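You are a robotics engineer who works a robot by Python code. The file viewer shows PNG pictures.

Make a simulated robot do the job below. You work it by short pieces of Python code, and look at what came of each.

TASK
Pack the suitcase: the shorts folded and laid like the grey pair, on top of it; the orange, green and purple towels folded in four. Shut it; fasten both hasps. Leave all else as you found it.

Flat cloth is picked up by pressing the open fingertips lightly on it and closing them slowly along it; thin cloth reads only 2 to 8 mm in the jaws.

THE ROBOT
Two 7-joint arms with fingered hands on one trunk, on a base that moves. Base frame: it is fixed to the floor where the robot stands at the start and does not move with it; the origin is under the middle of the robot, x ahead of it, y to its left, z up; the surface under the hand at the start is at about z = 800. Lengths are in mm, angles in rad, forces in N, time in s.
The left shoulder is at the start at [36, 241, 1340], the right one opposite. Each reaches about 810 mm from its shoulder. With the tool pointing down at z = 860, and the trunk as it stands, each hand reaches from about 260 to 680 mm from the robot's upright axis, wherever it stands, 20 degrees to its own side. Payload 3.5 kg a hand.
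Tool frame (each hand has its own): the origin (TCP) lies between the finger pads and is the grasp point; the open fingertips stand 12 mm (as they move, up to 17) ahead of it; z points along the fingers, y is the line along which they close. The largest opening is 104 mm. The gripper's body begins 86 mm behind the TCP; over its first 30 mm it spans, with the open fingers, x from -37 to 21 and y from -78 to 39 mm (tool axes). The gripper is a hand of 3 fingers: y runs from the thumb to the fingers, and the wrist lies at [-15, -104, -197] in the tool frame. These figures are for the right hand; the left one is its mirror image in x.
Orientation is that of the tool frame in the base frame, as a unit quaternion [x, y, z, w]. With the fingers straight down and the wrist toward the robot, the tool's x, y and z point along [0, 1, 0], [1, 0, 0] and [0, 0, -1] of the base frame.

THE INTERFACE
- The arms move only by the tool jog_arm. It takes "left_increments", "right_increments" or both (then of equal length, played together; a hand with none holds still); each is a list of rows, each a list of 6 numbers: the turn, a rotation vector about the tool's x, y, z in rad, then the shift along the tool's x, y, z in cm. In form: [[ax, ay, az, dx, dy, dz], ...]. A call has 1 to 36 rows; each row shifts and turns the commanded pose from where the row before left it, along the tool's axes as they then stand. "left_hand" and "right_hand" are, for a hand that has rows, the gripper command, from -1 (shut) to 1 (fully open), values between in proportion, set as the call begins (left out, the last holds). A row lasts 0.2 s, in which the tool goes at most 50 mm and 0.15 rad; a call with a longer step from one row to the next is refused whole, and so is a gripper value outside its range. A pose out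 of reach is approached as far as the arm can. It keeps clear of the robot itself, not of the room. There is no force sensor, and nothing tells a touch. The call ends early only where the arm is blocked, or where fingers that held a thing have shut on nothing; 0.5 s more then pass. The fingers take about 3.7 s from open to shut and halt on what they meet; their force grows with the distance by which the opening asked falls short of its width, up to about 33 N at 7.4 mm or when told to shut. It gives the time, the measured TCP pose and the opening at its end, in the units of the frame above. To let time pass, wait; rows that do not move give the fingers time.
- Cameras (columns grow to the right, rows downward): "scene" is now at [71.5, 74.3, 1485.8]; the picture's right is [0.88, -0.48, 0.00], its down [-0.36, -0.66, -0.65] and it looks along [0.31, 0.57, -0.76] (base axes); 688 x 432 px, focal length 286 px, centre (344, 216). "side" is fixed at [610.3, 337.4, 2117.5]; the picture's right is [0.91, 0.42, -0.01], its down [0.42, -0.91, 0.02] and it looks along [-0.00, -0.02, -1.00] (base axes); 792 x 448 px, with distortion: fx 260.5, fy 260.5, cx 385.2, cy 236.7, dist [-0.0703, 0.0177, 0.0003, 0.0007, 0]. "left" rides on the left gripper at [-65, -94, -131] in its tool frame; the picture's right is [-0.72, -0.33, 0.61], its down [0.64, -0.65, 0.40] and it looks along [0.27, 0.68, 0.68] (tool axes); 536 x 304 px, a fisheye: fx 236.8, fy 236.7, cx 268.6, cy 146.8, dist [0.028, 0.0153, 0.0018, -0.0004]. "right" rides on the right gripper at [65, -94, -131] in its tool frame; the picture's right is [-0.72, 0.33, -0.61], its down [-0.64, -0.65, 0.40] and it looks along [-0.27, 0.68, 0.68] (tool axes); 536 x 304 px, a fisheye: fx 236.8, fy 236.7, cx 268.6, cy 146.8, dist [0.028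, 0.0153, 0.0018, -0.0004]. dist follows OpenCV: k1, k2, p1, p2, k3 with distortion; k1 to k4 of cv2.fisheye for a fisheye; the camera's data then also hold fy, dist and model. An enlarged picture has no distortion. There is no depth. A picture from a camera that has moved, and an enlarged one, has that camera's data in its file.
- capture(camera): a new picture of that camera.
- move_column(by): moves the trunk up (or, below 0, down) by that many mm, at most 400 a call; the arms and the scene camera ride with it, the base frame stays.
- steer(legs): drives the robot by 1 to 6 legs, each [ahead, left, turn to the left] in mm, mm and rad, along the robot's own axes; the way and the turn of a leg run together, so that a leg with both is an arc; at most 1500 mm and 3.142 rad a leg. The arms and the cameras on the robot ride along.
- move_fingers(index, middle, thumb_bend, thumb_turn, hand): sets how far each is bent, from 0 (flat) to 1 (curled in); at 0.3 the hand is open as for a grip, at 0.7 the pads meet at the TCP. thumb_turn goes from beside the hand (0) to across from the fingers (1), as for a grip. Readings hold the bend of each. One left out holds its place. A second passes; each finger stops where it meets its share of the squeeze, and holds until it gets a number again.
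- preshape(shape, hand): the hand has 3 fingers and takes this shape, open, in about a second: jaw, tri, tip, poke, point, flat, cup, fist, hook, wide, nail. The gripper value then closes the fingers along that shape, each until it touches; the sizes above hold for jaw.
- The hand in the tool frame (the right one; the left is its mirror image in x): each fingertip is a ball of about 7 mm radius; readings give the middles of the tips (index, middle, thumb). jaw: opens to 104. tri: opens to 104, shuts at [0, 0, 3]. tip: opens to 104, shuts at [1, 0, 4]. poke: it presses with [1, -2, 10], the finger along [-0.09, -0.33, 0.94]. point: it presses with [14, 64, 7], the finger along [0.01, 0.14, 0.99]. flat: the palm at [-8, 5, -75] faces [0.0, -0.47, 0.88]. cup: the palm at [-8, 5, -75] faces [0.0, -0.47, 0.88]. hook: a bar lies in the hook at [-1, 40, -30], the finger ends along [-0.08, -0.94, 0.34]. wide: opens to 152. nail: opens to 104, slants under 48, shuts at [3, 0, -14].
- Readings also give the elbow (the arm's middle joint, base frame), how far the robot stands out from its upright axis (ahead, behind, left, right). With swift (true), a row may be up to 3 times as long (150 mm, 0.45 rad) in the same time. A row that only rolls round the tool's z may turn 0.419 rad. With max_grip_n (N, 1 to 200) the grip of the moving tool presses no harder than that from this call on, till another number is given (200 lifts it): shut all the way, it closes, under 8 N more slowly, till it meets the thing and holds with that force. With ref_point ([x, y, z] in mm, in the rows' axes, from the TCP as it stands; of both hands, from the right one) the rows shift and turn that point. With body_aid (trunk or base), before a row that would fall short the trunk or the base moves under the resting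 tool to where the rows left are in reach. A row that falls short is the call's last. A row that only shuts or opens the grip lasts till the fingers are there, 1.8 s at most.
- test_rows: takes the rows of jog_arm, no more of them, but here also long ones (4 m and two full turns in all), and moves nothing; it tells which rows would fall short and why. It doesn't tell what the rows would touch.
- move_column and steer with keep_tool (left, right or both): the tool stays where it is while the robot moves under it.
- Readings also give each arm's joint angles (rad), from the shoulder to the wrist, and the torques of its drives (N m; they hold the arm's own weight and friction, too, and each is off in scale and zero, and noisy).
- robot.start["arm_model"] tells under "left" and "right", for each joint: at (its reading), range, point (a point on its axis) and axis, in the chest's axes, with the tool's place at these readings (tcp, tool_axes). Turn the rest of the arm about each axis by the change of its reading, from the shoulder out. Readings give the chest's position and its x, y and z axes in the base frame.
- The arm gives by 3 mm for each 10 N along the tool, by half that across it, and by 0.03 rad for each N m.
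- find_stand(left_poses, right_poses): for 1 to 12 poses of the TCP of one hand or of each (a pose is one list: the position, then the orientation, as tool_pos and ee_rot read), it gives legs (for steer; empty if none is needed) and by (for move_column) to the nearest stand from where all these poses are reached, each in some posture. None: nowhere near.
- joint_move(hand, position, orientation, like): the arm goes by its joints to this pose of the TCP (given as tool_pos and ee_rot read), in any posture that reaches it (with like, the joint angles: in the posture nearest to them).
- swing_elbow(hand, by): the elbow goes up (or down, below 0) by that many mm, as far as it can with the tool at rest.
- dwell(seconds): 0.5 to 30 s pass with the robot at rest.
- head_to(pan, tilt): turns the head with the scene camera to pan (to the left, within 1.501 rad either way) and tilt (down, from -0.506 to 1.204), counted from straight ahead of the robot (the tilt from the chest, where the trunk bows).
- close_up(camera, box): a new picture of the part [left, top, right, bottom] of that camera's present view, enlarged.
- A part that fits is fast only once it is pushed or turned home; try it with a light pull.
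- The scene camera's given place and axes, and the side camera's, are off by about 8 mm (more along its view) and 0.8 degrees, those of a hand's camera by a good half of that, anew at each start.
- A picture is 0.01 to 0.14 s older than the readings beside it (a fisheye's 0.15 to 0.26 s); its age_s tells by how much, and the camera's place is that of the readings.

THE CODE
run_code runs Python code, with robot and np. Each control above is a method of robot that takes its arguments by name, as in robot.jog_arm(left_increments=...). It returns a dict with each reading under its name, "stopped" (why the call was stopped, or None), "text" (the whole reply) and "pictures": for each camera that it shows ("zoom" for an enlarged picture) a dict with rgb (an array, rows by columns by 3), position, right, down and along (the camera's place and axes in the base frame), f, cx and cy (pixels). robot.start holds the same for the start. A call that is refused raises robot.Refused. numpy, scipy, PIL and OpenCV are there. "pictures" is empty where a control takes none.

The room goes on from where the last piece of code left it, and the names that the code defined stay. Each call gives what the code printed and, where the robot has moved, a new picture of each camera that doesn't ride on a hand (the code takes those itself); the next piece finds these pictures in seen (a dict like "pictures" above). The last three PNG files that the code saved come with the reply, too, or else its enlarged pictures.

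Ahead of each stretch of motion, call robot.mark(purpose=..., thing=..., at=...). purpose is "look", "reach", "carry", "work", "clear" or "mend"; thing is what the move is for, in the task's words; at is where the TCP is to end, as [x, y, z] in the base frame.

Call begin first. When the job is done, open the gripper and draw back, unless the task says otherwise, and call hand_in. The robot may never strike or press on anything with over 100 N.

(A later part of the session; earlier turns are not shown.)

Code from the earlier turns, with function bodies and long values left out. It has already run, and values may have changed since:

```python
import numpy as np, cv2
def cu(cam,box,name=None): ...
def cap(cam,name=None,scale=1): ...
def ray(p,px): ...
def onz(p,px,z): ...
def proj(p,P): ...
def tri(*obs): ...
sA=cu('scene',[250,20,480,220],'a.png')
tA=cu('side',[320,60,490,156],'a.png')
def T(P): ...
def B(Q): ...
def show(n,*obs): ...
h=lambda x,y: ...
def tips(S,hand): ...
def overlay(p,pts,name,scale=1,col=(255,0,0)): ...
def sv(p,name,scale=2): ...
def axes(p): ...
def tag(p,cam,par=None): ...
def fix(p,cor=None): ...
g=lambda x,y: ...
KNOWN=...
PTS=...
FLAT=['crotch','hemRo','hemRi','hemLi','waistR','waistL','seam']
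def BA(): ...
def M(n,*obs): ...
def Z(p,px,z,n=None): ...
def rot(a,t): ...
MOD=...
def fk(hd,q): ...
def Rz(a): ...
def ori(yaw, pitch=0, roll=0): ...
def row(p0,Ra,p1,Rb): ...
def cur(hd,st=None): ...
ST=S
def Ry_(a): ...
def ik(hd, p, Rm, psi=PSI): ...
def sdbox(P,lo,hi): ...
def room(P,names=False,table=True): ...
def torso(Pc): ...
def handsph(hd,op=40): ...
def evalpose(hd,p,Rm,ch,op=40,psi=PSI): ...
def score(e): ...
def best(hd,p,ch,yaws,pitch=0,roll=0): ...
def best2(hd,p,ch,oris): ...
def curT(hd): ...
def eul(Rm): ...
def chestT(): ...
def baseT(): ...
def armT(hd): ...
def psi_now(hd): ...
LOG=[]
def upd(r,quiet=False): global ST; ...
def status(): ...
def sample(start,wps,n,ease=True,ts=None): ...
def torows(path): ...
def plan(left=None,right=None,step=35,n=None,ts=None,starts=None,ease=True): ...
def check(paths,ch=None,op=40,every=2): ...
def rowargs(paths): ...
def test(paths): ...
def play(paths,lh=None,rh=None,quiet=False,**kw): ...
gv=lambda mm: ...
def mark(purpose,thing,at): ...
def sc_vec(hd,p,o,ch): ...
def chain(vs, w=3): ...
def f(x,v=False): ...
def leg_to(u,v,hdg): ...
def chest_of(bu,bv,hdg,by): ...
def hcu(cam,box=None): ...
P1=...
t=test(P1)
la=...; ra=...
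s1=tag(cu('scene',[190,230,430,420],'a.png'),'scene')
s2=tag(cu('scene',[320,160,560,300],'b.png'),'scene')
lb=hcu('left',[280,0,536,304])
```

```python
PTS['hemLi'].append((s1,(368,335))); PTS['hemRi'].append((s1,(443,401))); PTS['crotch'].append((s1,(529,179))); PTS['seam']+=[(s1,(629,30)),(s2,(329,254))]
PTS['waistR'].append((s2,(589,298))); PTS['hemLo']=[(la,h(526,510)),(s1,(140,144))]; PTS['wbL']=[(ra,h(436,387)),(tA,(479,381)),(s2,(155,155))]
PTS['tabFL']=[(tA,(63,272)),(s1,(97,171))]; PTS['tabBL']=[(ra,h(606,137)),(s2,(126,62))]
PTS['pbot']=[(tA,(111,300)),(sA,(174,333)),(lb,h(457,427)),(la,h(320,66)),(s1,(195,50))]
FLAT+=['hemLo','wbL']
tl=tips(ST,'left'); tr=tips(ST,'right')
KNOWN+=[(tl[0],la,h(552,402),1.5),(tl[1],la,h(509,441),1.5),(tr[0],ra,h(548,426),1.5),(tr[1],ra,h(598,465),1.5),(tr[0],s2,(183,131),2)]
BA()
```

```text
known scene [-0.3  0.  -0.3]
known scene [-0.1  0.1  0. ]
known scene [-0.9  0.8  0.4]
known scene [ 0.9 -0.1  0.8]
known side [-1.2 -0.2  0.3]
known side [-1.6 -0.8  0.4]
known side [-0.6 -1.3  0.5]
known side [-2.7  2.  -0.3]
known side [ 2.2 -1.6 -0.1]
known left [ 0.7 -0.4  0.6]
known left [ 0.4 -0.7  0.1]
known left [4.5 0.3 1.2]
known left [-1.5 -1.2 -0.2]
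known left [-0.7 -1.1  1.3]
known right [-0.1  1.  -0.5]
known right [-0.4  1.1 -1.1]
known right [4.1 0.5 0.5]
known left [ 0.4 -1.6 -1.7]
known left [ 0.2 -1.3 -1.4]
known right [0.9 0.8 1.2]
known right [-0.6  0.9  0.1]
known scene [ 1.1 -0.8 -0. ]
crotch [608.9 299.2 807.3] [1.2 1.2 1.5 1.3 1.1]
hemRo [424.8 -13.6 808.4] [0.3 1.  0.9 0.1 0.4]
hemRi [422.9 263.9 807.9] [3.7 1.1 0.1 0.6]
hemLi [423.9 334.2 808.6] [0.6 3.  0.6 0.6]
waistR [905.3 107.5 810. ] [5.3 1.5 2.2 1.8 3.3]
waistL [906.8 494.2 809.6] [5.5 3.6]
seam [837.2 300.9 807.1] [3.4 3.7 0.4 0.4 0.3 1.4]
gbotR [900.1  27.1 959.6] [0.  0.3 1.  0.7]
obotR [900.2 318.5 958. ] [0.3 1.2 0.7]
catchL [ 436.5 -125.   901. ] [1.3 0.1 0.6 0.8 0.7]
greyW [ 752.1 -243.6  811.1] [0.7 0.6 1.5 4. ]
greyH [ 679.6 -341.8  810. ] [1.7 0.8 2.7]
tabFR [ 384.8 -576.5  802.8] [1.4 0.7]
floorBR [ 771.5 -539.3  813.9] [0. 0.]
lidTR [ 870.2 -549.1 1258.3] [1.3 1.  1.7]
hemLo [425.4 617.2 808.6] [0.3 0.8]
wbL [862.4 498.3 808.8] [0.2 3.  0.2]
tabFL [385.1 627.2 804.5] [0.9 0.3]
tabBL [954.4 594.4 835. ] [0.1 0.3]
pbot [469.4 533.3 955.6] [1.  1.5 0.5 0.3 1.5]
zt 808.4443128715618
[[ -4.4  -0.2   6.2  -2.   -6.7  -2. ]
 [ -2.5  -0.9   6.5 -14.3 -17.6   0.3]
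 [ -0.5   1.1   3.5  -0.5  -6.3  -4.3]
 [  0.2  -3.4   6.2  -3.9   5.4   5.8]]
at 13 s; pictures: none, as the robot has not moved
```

```python
def tq(hd):
    # force on the tool in table axes from the joint torques (needs a reference)
    return np.array(ST[hd+'_joint torques'])
def jac(hd):
    c,Rc=chestT(); p,Rm,P,A=fk(hd,ST[hd+'_joint angles']); return np.array([Rc@np.cross(A[i],p-P[i]) for i in range(7)])/1000
def brief():
    for hd in MOD: print(hd,curT(hd)[0],eul(curT(hd)[1]),'op',ST[hd+'_opening'],ST[hd+'_fingertips'],ST[hd+'_joint torques'])
mark('reach','the shorts',(450,580,816))
P=plan(left=[((448,578,832),(60,)),((450,580,820),(60,))],right=[((865,459,832),(45,)),((868,462,820),(45,))],n=6)
play(P,lh=gv(44),rh=gv(44),quiet=True); brief()
print(jac('left')[:,2].round(2).tolist(),jac('right')[:,2].round(2).tolist())
for i in range(2):
    upd(robot.jog_arm(left_increments=[[0,0,0,0,0,0.2]],right_increments=[[0,0,0,0,0,0.2]]),True); brief()
la=hcu('left',[190,100,340,240]); ra=hcu('right',[200,100,350,240]); sv(la,'a.png',1.5); sv(ra,'b.png',1.5)
```

```text
left [450.2 580.2 820.2] [60.2  0.3  0. ] op 44.2 [[-6.2, 29.7, 4.3], [11.0, 29.6, 4.0], [0.0, -29.8, 2.5]] [9.4, -1.49, 3.82, 5.18, -0.38, 0.4, -0.03]
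right [868.2 461.8 819.3] [44.9 -0.1  0.1] op 43.4 [[5.3, 29.0, 3.7], [-10.5, 30.1, 4.2], [0.4, -29.4, 3.2]] [16.68, 2.47, 3.8, 1.44, -0.24, 0.74, 0.14]
[0.51, -0.12, 0.23, 0.27, -0.08, 0.07, 0.01] [0.65, 0.03, 0.18, 0.04, -0.01, 0.1, 0.01]
left [450.  580.3 818.1] [60.2  0.3  0. ] op 44.2 [[-6.2, 29.7, 4.3], [11.0, 29.6, 4.0], [0.0, -29.8, 2.5]] [9.66, -2.67, 3.53, 5.31, -0.46, 0.33, 0.0]
right [868.8 462.  817.9] [44.9 -0.1 -0. ] op 43.4 [[5.3, 29.0, 3.7], [-10.5, 30.1, 4.2], [0.4, -29.4, 3.2]] [16.44, 3.07, 3.52, 1.12, -0.24, 0.63, 0.14]
left [450.  580.4 815.9] [60.2  0.3  0. ] op 44.2 [[-6.2, 29.7, 4.3], [11.0, 29.6, 4.0], [0.0, -29.8, 2.5]] [9.57, -2.4, 3.57, 5.13, -0.48, 0.38, 0.01]
right [868.8 462.1 816. ] [44.9 -0.1 -0. ] op 43.4 [[5.3, 29.0, 3.7], [-10.5, 30.1, 4.2], [0.4, -29.4, 3.2]] [16.66, 1.99, 3.64, 1.31, -0.14, 0.61, 0.07]
a.png (536, 536, 3) 780.1
b.png (536, 536, 3) 780.1
at 16 s; pictures: scene, side, a.png, b.png
```

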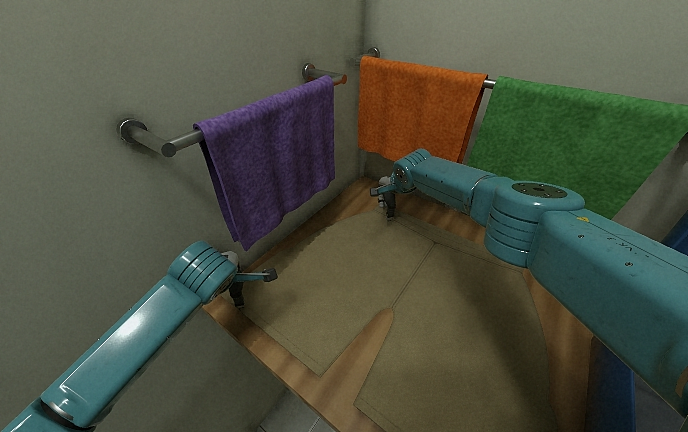

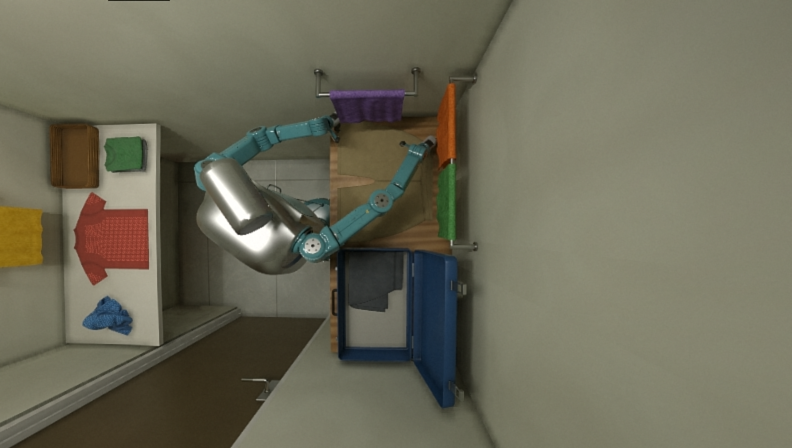

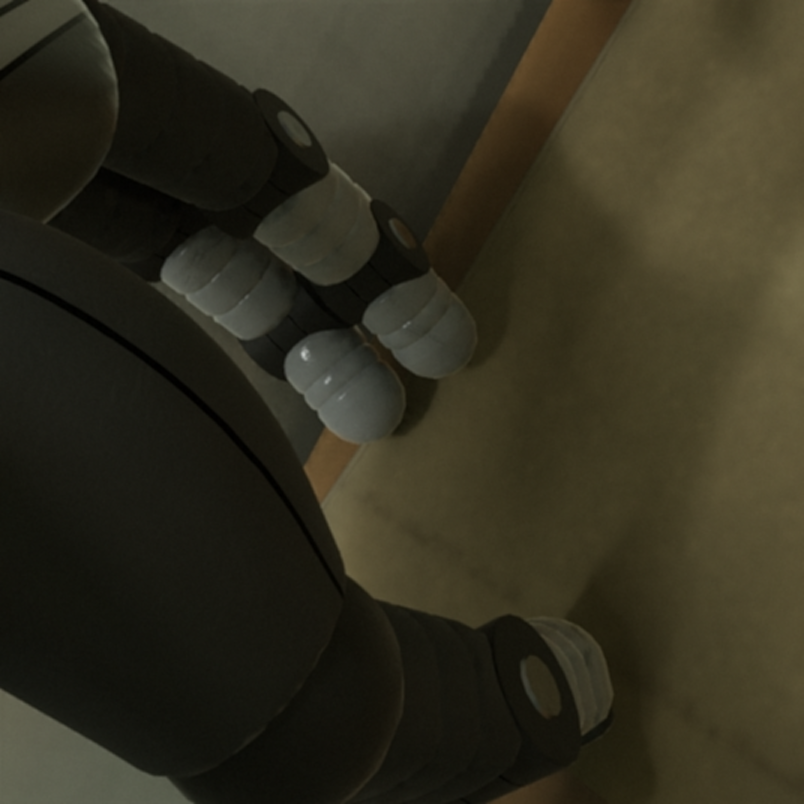

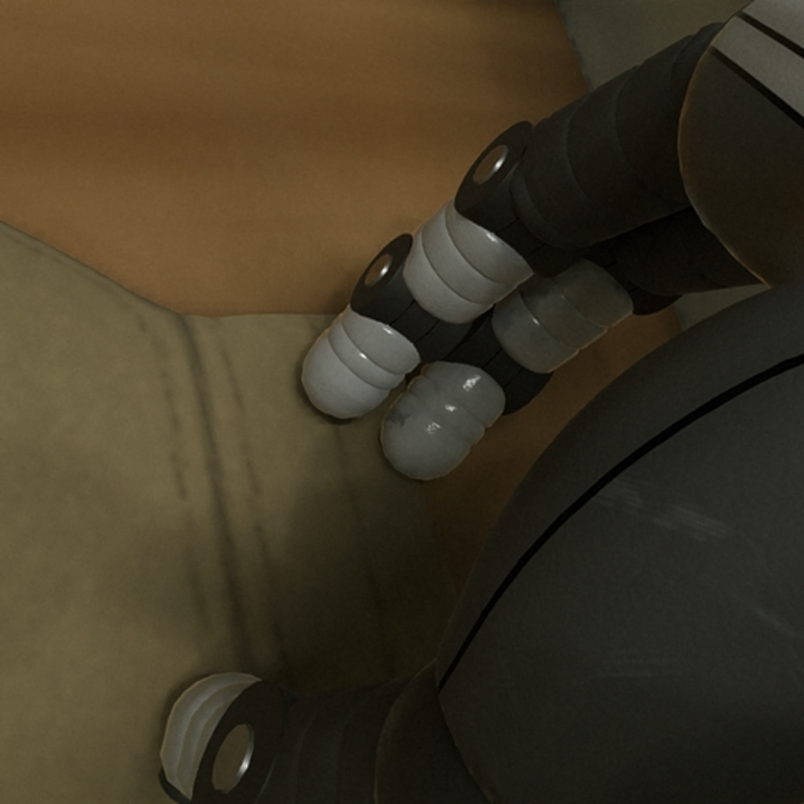

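```python
def fz(hd,ref):
    J=jac(hd)[:,2]; w=np.array([1/.25,1/.5,1/.2,1/.15,1/.07,1/.05,1/.04]); d=tq(hd)-ref
    return -float((J*w*w)@d/((J*w*w)@J))
ref={hd:np.mean([s[hd+'_joint torques'] for s in LOG[-2:]],0) for hd in MOD}
done=set()
for i in range(4):
    a={hd+'_increments':[[0,0,0,0,0,0.2]] for hd in MOD if hd not in done}
    if not a: break
    upd(robot.jog_arm(**a),True); brief()
    for hd in MOD:
        F=fz(hd,ref[hd]); print('   F',hd,round(F,1))
        if F>1.5: done.add(hd)
la=hcu('left',[190,100,340,240]); ra=hcu('right',[200,100,350,240]); sv(la,'a.png',1.5); sv(ra,'b.png',1.5)
```

```text
left [450.  580.  814.4] [60.2  0.3  0. ] op 44.2 [[-6.2, 29.7, 4.3], [11.0, 29.6, 4.0], [0.0, -29.8, 2.5]] [9.51, -2.22, 3.4, 5.03, -0.32, 0.28, 0.0]
right [869.  462.1 814.8] [44.9 -0.   0. ] op 43.4 [[5.3, 29.0, 3.7], [-11.6, 28.5, 4.4], [0.4, -29.4, 3.2]] [15.68, 2.18, 3.67, 1.24, -0.15, 0.47, 0.13]
   F left 0.7
   F right 1.3
left [450.3 580.3 813.8] [60.   0.3  0. ] op 44.2 [[-6.2, 29.7, 4.3], [11.0, 29.6, 4.0], [0.0, -29.8, 2.5]] [8.36, -1.68, 3.02, 4.86, -0.18, 0.14, 0.04]
right [869.3 462.6 814.1] [44.9  0.2  0. ] op 43.5 [[6.1, 27.7, 3.8], [-11.6, 28.5, 4.4], [0.1, -30.5, 3.1]] [13.93, 1.65, 2.95, 1.29, -0.04, 0.23, 0.11]
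   F left 2.4
   F right 3.9
a.png (536, 536, 3) 780.1
b.png (536, 536, 3) 780.1
at 17 s; pictures: scene, side, a.png, b.png
```

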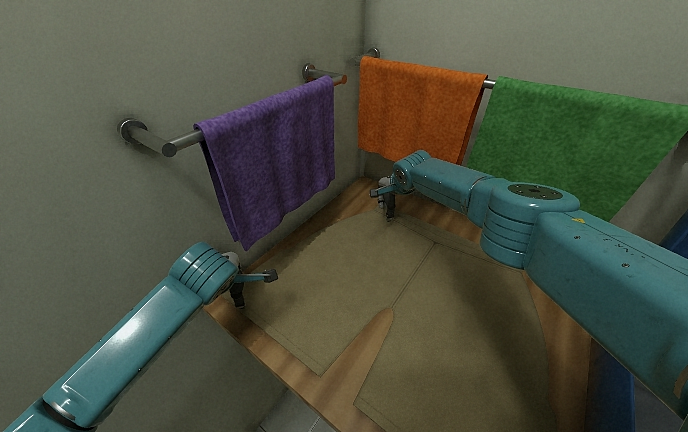

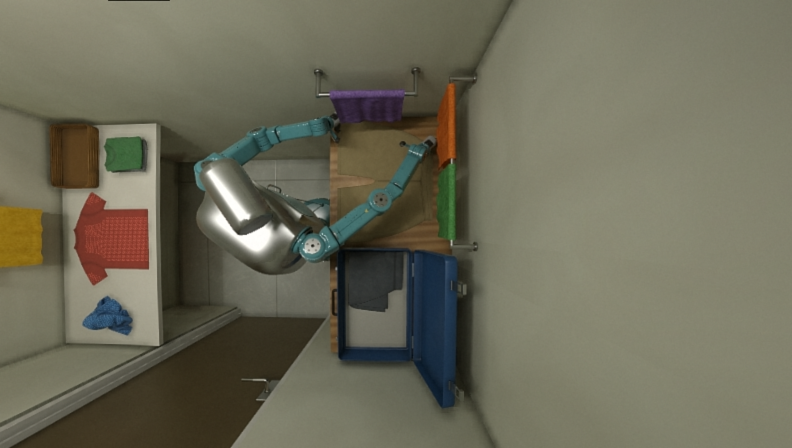

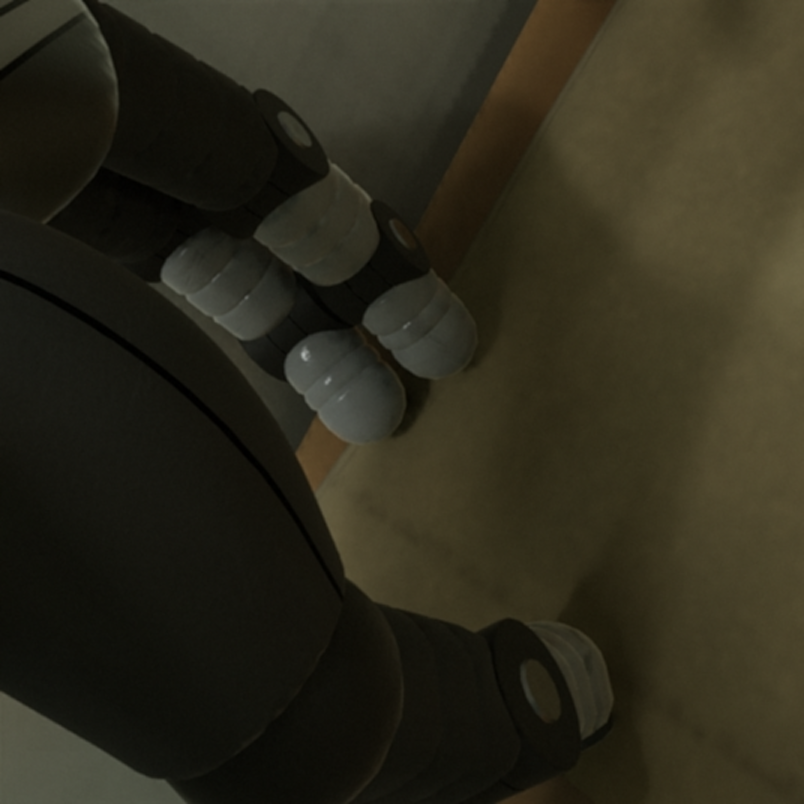

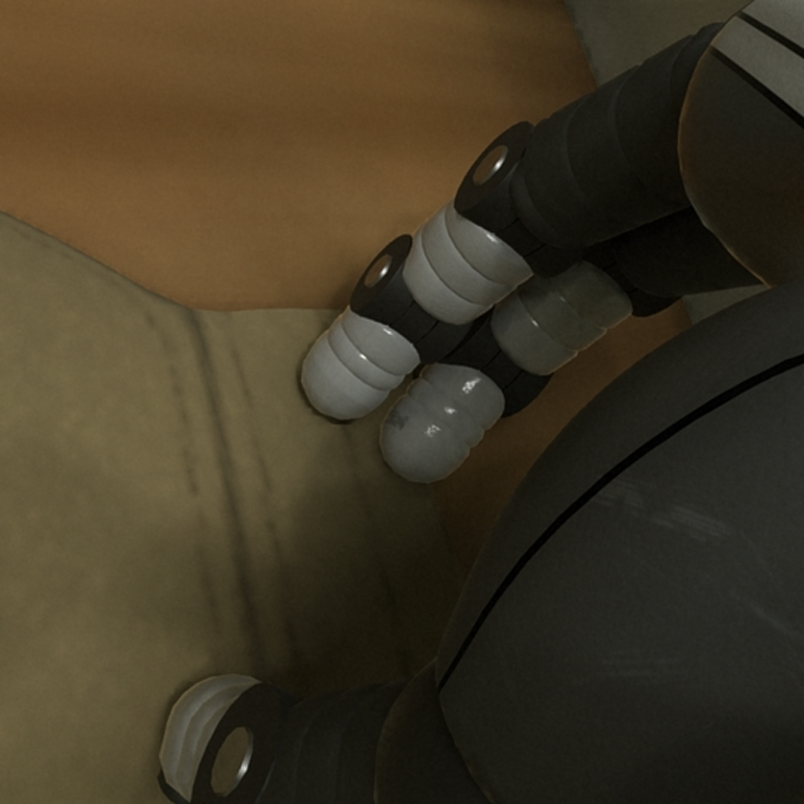

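```python
Z6=[0,0,0,0,0,0]
mark('work','the shorts',(450,580,814))
upd(robot.jog_arm(left_increments=[Z6]*3,right_increments=[Z6]*3,left_hand=-1,right_hand=-1),True); brief(); print(ST['time_s'])
for hd in MOD: print(fz(hd,ref[hd]))
la=hcu('left',[190,100,340,240]); ra=hcu('right',[200,100,350,240]); sv(la,'a.png',1.5); sv(ra,'b.png',1.5)
```

```text
left [451.3 579.5 815.5] [60.   0.4 -0.2] op 0.0 [[-5.8, 3.4, 3.8], [10.3, 0.1, 3.2], [-1.2, -12.0, 3.7]] [7.8, -0.5, 2.66, 3.26, -0.26, 0.0, -0.06]
right [868.4 462.8 813.6] [45. -0.  0.] op 0.0 [[5.6, -4.4, 1.0], [-10.0, -1.5, 2.3], [-2.3, 0.4, 0.4]] [14.74, 2.44, 2.99, 0.78, -0.1, 0.2, 0.02]
20.3
4.827038521342149
3.4119151050545153
a.png (536, 536, 3) 780.1
b.png (536, 536, 3) 780.1
at 20 s; pictures: scene, side, a.png, b.png
```

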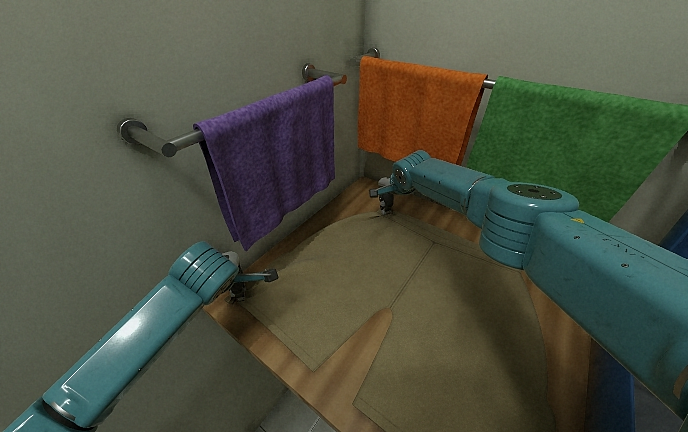

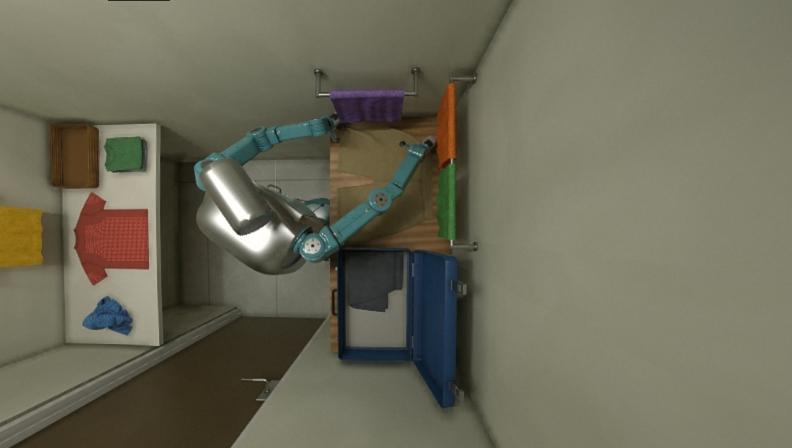

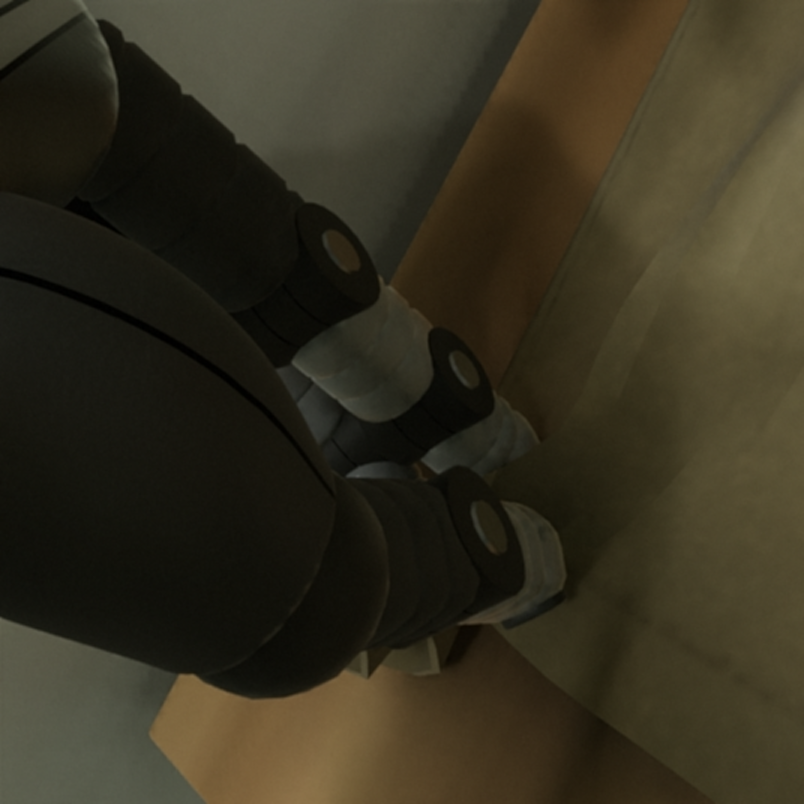

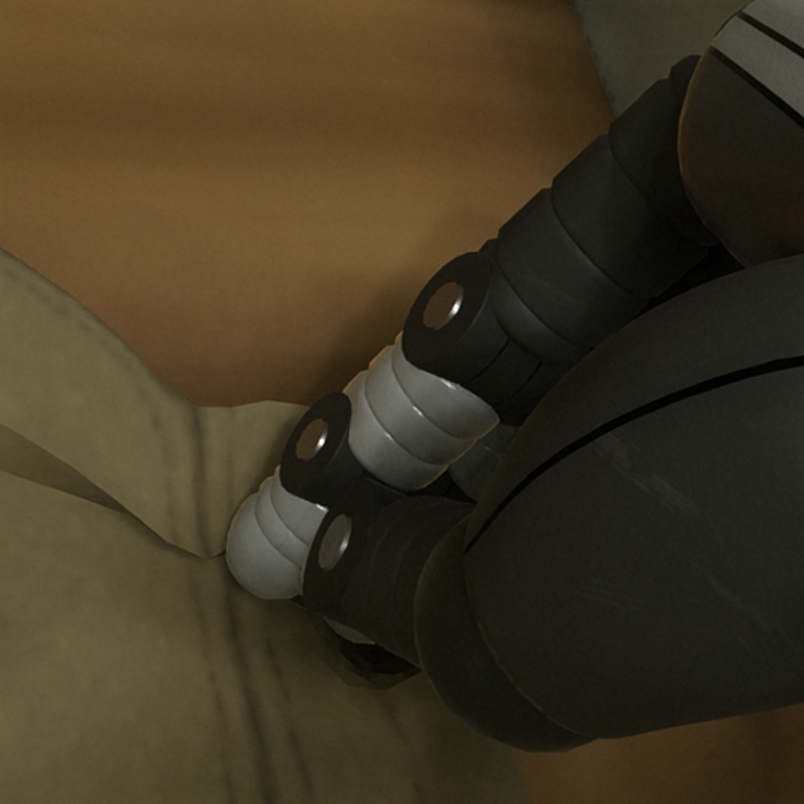

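```python
mark('work','the shorts',(448,555,858))
P=plan(left=[((448,555,862),(57,2))],right=[((866,448,850),(45,2))],n=5)
play(P,quiet=True); brief()
la=hcu('left',[150,70,400,290]); ra=hcu('right',[150,70,400,290]); sv(la,'a.png',1.5); sv(ra,'b.png',1.5)
s1=tag(cu('scene',[190,170,430,340],'c.png'),'scene')
```

```text
left [447.5 555.8 858.5] [57.   1.6  0.5] op 0.0 [[-5.8, 3.4, 3.8], [11.2, -0.9, 2.5], [-2.3, -11.6, 4.0]] [9.95, -2.56, 3.94, 4.69, -0.4, 0.25, -0.03]
right [866.2 447.8 848.1] [44.8  1.7  0.1] op 0.0 [[7.0, -1.4, 1.8], [-11.9, 1.1, 2.7], [-1.6, 0.1, -0.3]] [16.67, 2.79, 5.57, 0.72, -0.12, 0.59, 0.03]
a.png (536, 536, 3) 408.0
b.png (536, 536, 3) 408.0
at 22 s; pictures: scene, side, a.png, b.png, c.png
```

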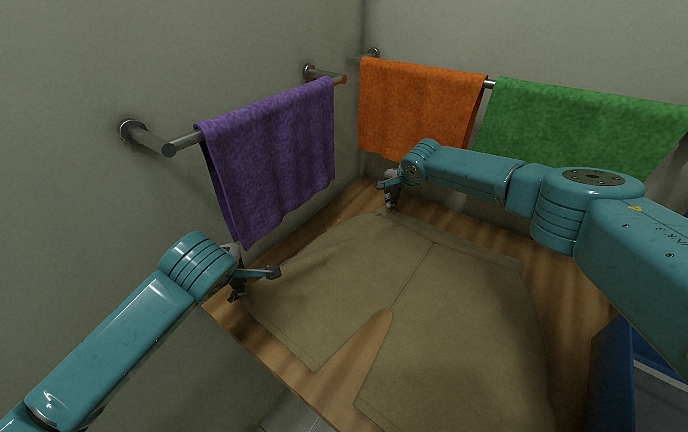

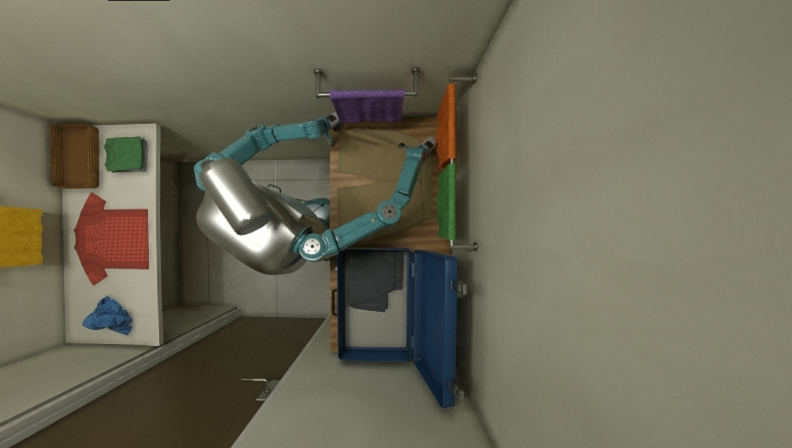

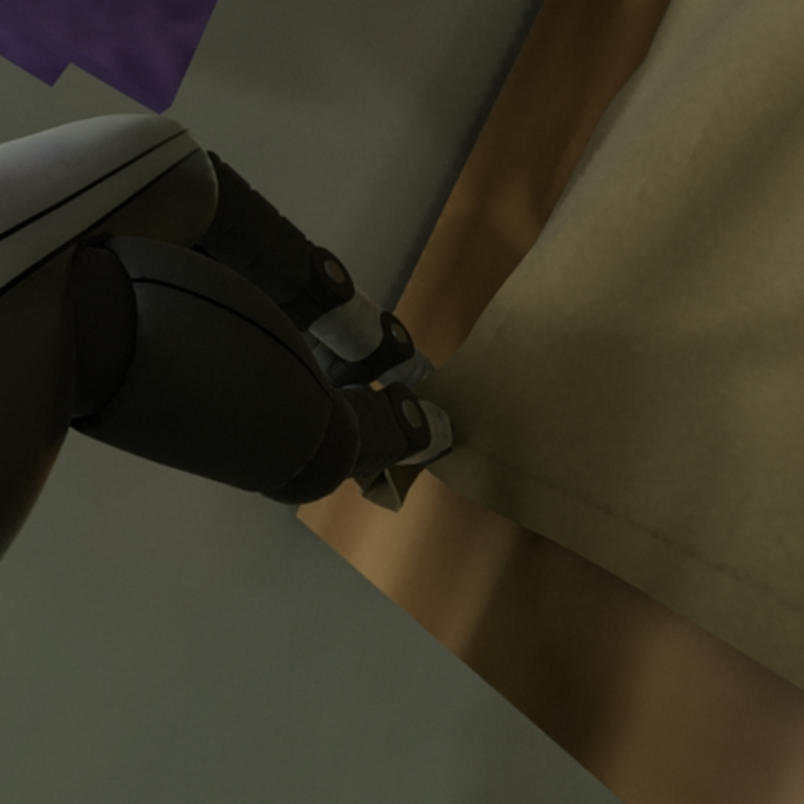

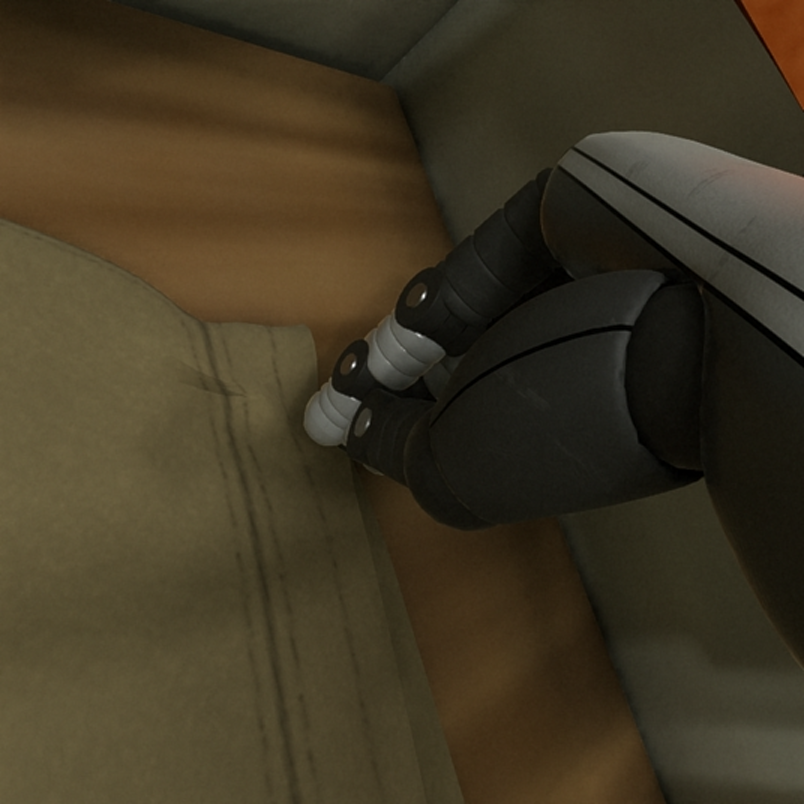

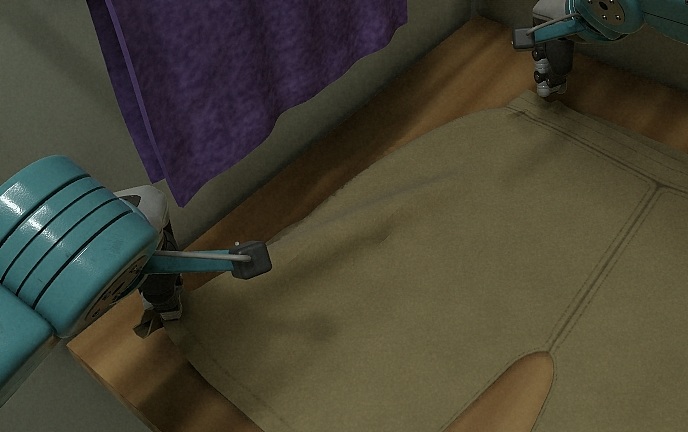

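```python
for n,px in dict(corner=(309,326),seam=(203,321),edge=(352,465),edge2=(465,800),side=(0,220)).items(): Z(ra,g(*px),808,n)
print(LOG[-2]['text'])
```

```text
corner [890.  488.4 808. ]
seam [849.6 492.7 808. ]
edge [891.2 437.8 808. ]
edge2 [896.8 337.7 808. ]
side [797.  525.7 808. ]
time_s: 20.3
left_tool_pos: [166.6, 715.3, 815.5]
left_ee_rot: [0.045, 0.999, 0.003, 0.002]
left_opening: 0.0
left_shape: jaw
left_bend: [0.7, 0.72, 0.69, 1.0]
left_fingertips: [[-5.8, 3.4, 3.8], [10.3, 0.1, 3.2], [-1.2, -12.0, 3.7]]
left_joint angles: [0.918, 0.211, -0.958, 1.477, 0.195, -1.41, 0.981]
left_joint torques: [7.8, -0.5, 2.66, 3.26, -0.26, 0.0, -0.06]
left_elbow: [-94.0, 465.0, 974.0]
right_tool_pos: [594.2, 784.4, 813.6]
right_ee_rot: [0.175, 0.984, 0.0, 0.0]
right_opening: 0.0
right_shape: jaw
right_bend: [0.73, 0.72, 0.74, 1.0]
right_fingertips: [[5.6, -4.4, 1.0], [-10.0, -1.5, 2.3], [-2.3, 0.4, 0.4]]
right_joint angles: [1.391, 0.396, -1.443, 0.466, 1.19, -0.686, 0.396]
right_joint torques: [14.74, 2.44, 2.99, 0.78, -0.1, 0.2, 0.02]
right_elbow: [518.0, 418.0, 1088.0]
left joints allow a turn about the tool's z of: [1.745, -1.222]
right joints allow a turn about the tool's z of: [0.349, 0.0]
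trunk travel left (down, up): [-275.0, 479.0]
robot x, y, heading: [134.7, 129.5, 1.405]
stands out: [760.0, 240.0, 350.0, 400.0]
chest position: [143.6, 181.2, 1180.9]
chest axes: [[0.1627, 0.9756, -0.1476], [-0.9864, 0.1645, 0.0], [0.0243, 0.1456, 0.989]]
head pan, tilt: [-0.353, 0.7]
at 22 s; pictures: none, as the robot has not moved
```

```python
mark('mend','the shorts',(856,453,813))
P=plan(right=[((858,452,838),(48,0)),((856,453,822),(48,0)),((856,453,812),(48,0))],n=12,ts=[0,.55,.8,1])
play(P,rh=gv(50),quiet=True); brief(); print(fz('right',ref['right']))
upd(robot.jog_arm(right_increments=[Z6]*3,right_hand=-1,max_grip_n=12),True); brief(); print(ST['right_bend'],ST['time_s'])
ra=hcu('right',[200,100,350,240]); sv(ra,'b.png',1.5)
s1=tag(cu('scene',[350,170,440,235],'c.png'),'scene')
```

```text
left [447.5 555.6 858.5] [57.1  2.1  0.1] op 0.0 [[-5.8, 3.4, 3.8], [11.2, -0.9, 2.5], [-2.3, -11.6, 4.0]] [9.64, -1.91, 3.79, 5.07, -0.47, 0.29, 0.0]
right [856.8 453.4 813.8] [47.8  0.2 -0.1] op 51.0 [[5.6, 31.8, 2.7], [-11.2, 32.4, 3.2], [0.4, -34.1, 2.8]] [13.81, 2.11, 4.01, 1.39, 0.07, 0.35, 0.07]
3.1346798166980423
left [447.3 555.5 858.8] [57.1  2.1  0.1] op 0.0 [[-5.8, 3.4, 3.8], [11.2, -0.9, 2.5], [-2.3, -11.6, 4.0]] [9.51, -1.96, 3.74, 4.99, -0.47, 0.31, 0.01]
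right [855.3 453.8 814.8] [48.   0.1 -0.1] op 0.0 [[5.7, 3.3, 4.7], [-11.8, 3.3, 5.2], [0.1, -13.4, 4.4]] [13.85, 2.84, 4.25, 0.66, -0.25, 0.33, 0.06]
[0.7, 0.7, 0.7, 1.0] 28.6
b.png (536, 536, 3) 780.1
at 29 s; pictures: scene, side, b.png, c.png
```

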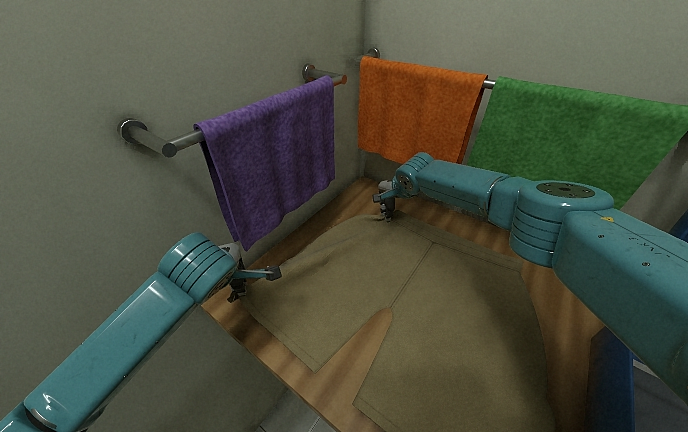

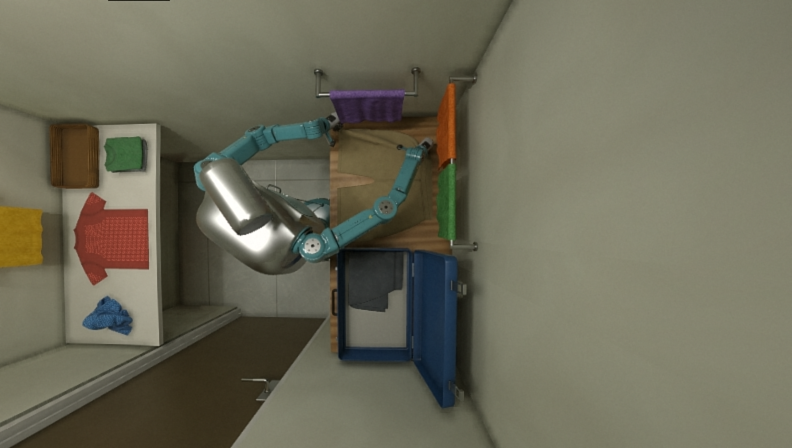

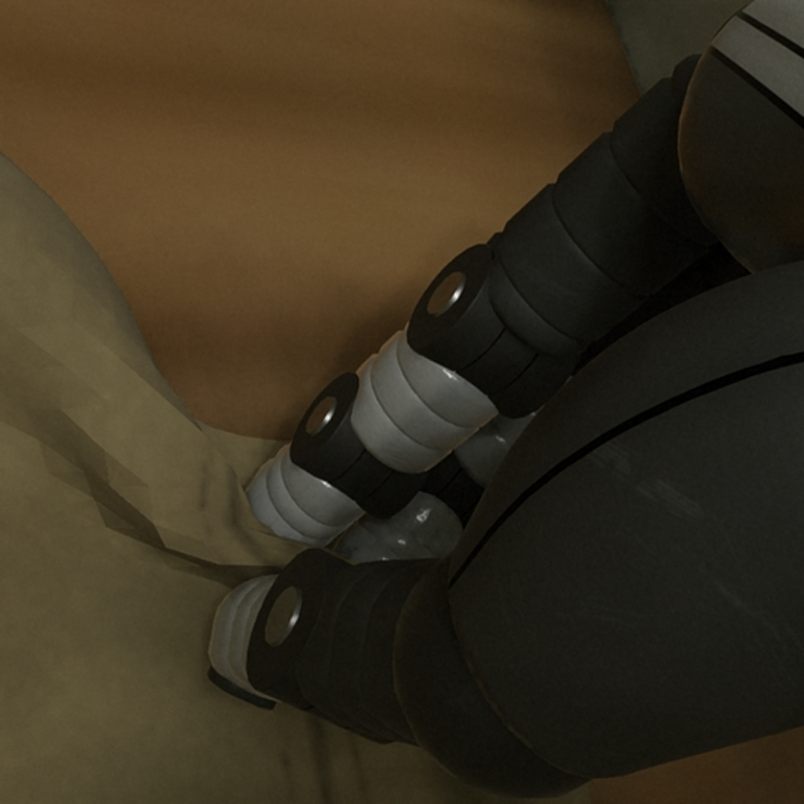

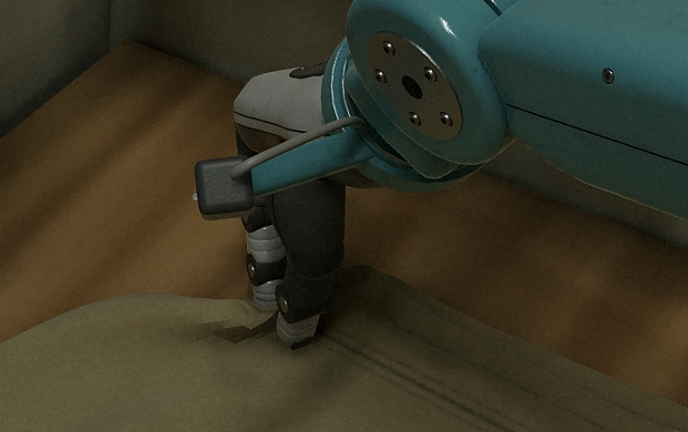

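```python
mark('work','the shorts',(452,465,960))
P=plan(left=[((450,515,905),(52,5)),((452,465,960),(46,10))],right=[((855,437,858),(46,3)),((854,405,885),(43,6))],step=22)
print(test(P))
B_=chest_of(176,-180,55.7,-160)
check(plan(left=[((452,110,905),(40,5)),((452,45,830),(35,0))],right=[((855,165,860),(43,6)),((856,165,828),(43,6))],starts={'left':((452,225,960),ori(46,10)),'right':((854,165,885),ori(43,6))}),B_)
play(P); brief()
la=hcu('left',[150,70,400,290]); ra=hcu('right',[150,70,400,290]); sv(la,'a.png',1.5); sv(ra,'b.png',1.5)
s1=tag(cu('scene',[200,170,520,400],'c.png'),'scene')
```

```text
every row is in reach
left 8 rows
   0 [452. 225. 960.] [46. 10. -0.] hand 184 q4 2.05 psi ok 24..176 | joints 24..176
   2 [452. 180. 945.] [44.  8.  0.] hand 152 q4 2.08 psi ok -180..-176 32..176 | joints -180..-176 32..176
   4 [452. 120. 912.] [41.  6.  0.] hand 108 q4 2.09 psi ok 36..172 | joints 36..172
   6 [452.  71. 868.] [37.  2.  0.] hand 65 q4 2.03 psi ok 40..156 | joints 40..156
   8 [452.  45. 830.] [35. -0.  0.] hand 39 q4 1.96 psi ok 40..152 | joints 40..152
right 8 rows
   0 [854. 165. 885.] [43.  6.  0.] hand 9 q4 1.31 psi ok -148..-116 -68..-32 -20..128 | joints -148..-116 -68..128
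   2 [854. 165. 874.] [43.  6.  0.] hand 11 q4 1.29 psi ok -148..-116 -72..-36 -16..128 | joints -148..-116 -72..128
   4 [855. 165. 857.] [43.  6.  0.] hand 20 q4 1.26 psi ok -144..-112 -72..-40 -16..48 88..128 | joints -144..-112 -72..128
   6 [856. 165. 839.] [43.  6.  0.] hand 32 q4 1.22 psi ok -144..-104 -80..-44 -16..48 104..128 | joints -144..-104 -80..128
   8 [856. 165. 828.] [43.  6.  0.] hand 37 q4 1.20 psi ok -144..-44 -16..52 112..128 | joints -144..128
t 30.6 base [176.5  61.1  55.7] chest [ 206.8  104.9 1180.9] pitch 0.149
  left [452.2 464.7 960. ] [46.   9.5  0.2] op 0.0 elb [ 125.   480.  1002.6] psi 64.0 q [1.05, 0.21, -1.04, 2.04, 0.25, -1.8, 1.01]
  right [855.  403.7 881.9] [43.   5.9  0.1] op 0.0 elb [ 709.8   41.8 1125.4] psi 88.0 q [1.47, 0.86, -1.55, 1.32, 0.85, -0.85, 0.97]
  err left [ 0.2 -0.3  0. ]
  err right [ 1.  -1.3 -3.1]
left [452.2 464.7 960. ] [46.   9.5  0.2] op 0.0 [[-5.8, 3.4, 3.8], [11.2, -0.9, 2.5], [-2.3, -11.6, 4.0]] [8.84, -2.85, 4.19, 3.51, -0.48, 0.39, -0.03]
right [855.  403.7 881.9] [43.   5.9  0.1] op 0.0 [[5.7, 3.3, 4.7], [-11.4, 4.5, 5.6], [0.1, -13.4, 4.4]] [13.99, 3.4, 7.29, 0.73, -0.6, 0.59, 0.05]
a.png (536, 536, 3) 408.0
b.png (536, 536, 3) 408.0
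at 32 s; pictures: scene, side, a.png, b.png, c.png
```

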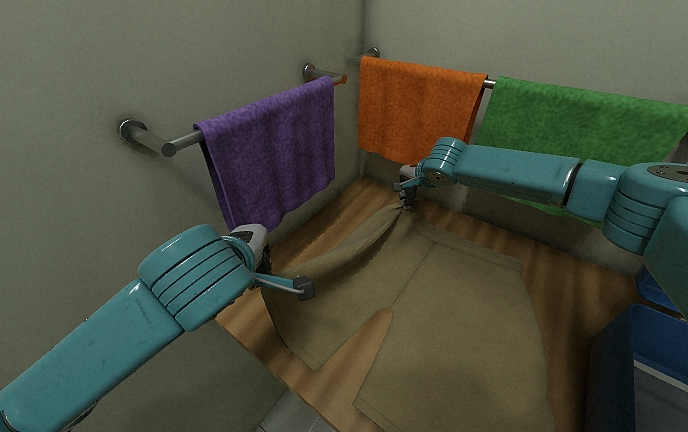

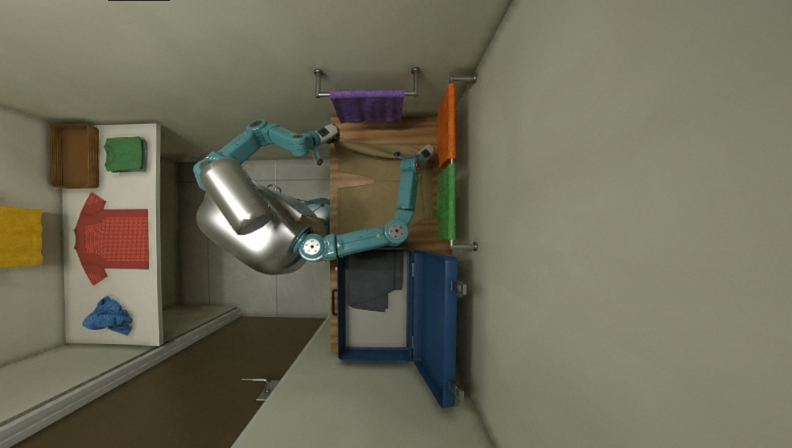

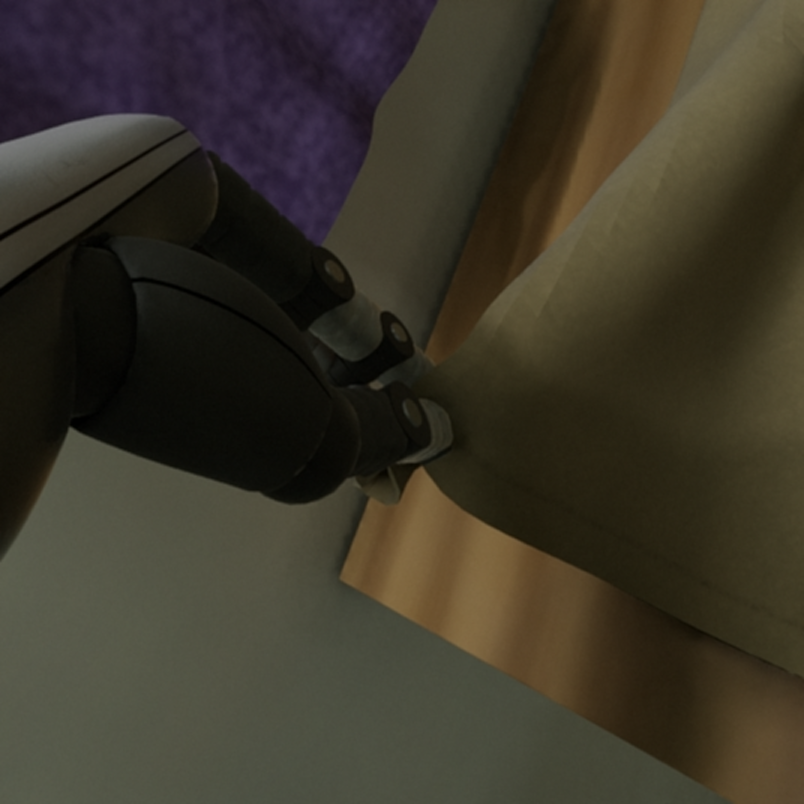

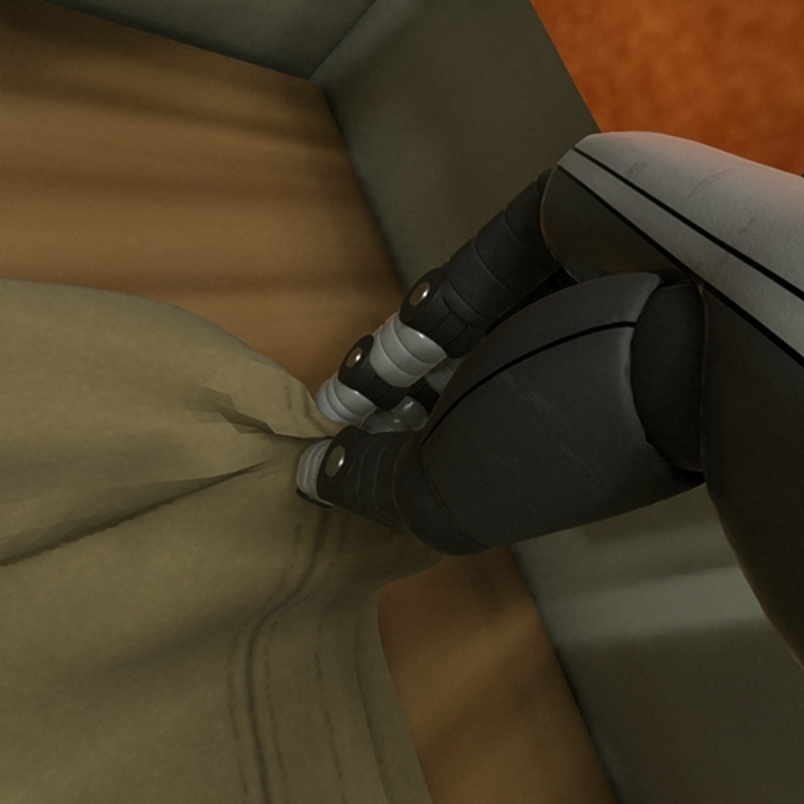

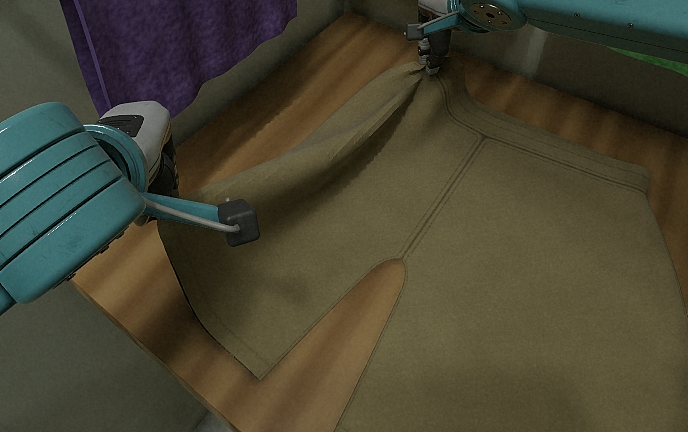

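```python
mark('work','the shorts',(452,230,960))
b=baseT(); upd(robot.steer(legs=[leg_to(b[0],b[1]-235,b[2])])); brief()
s1=tag(cu('scene',[130,170,450,400],'c.png'),'scene')
t1=tag(cu('side',[320,110,490,256],'a.png'),'side')
ra=hcu('right',[100,40,400,290]); sv(ra,'b.png',1.5)
```

```text
t 34.5 base [ 174.8 -173.3   55.5] chest [ 207.4 -129.5 1181. ] pitch 0.149
  left [452.7 230.9 959.6] [46.  10.   0.1] op 0.0 elb [ 124.1  245.4 1001.7] psi 64.0 q [1.04, 0.21, -1.05, 2.05, 0.24, -1.79, 1.01]
  right [855.5 169.7 882.2] [43.   5.8  0.1] op 0.0 elb [ 710.3 -192.  1125.8] psi 88.0 q [1.48, 0.86, -1.55, 1.32, 0.85, -0.85, 0.97]
left [452.7 230.9 959.6] [46.  10.   0.1] op 0.0 [[-5.8, 3.4, 3.8], [11.2, -0.9, 2.5], [-2.3, -11.6, 4.0]] [8.8, -2.79, 4.07, 4.04, -0.58, 0.31, -0.01]
right [855.5 169.7 882.2] [43.   5.8  0.1] op 0.0 [[5.7, 3.3, 4.7], [-11.4, 4.5, 5.6], [0.1, -13.4, 4.4]] [15.03, 2.99, 7.19, 1.04, -0.57, 0.46, 0.06]
b.png (536, 536, 3) 321.9
at 35 s; pictures: scene, side, c.png, a.png, b.png
```

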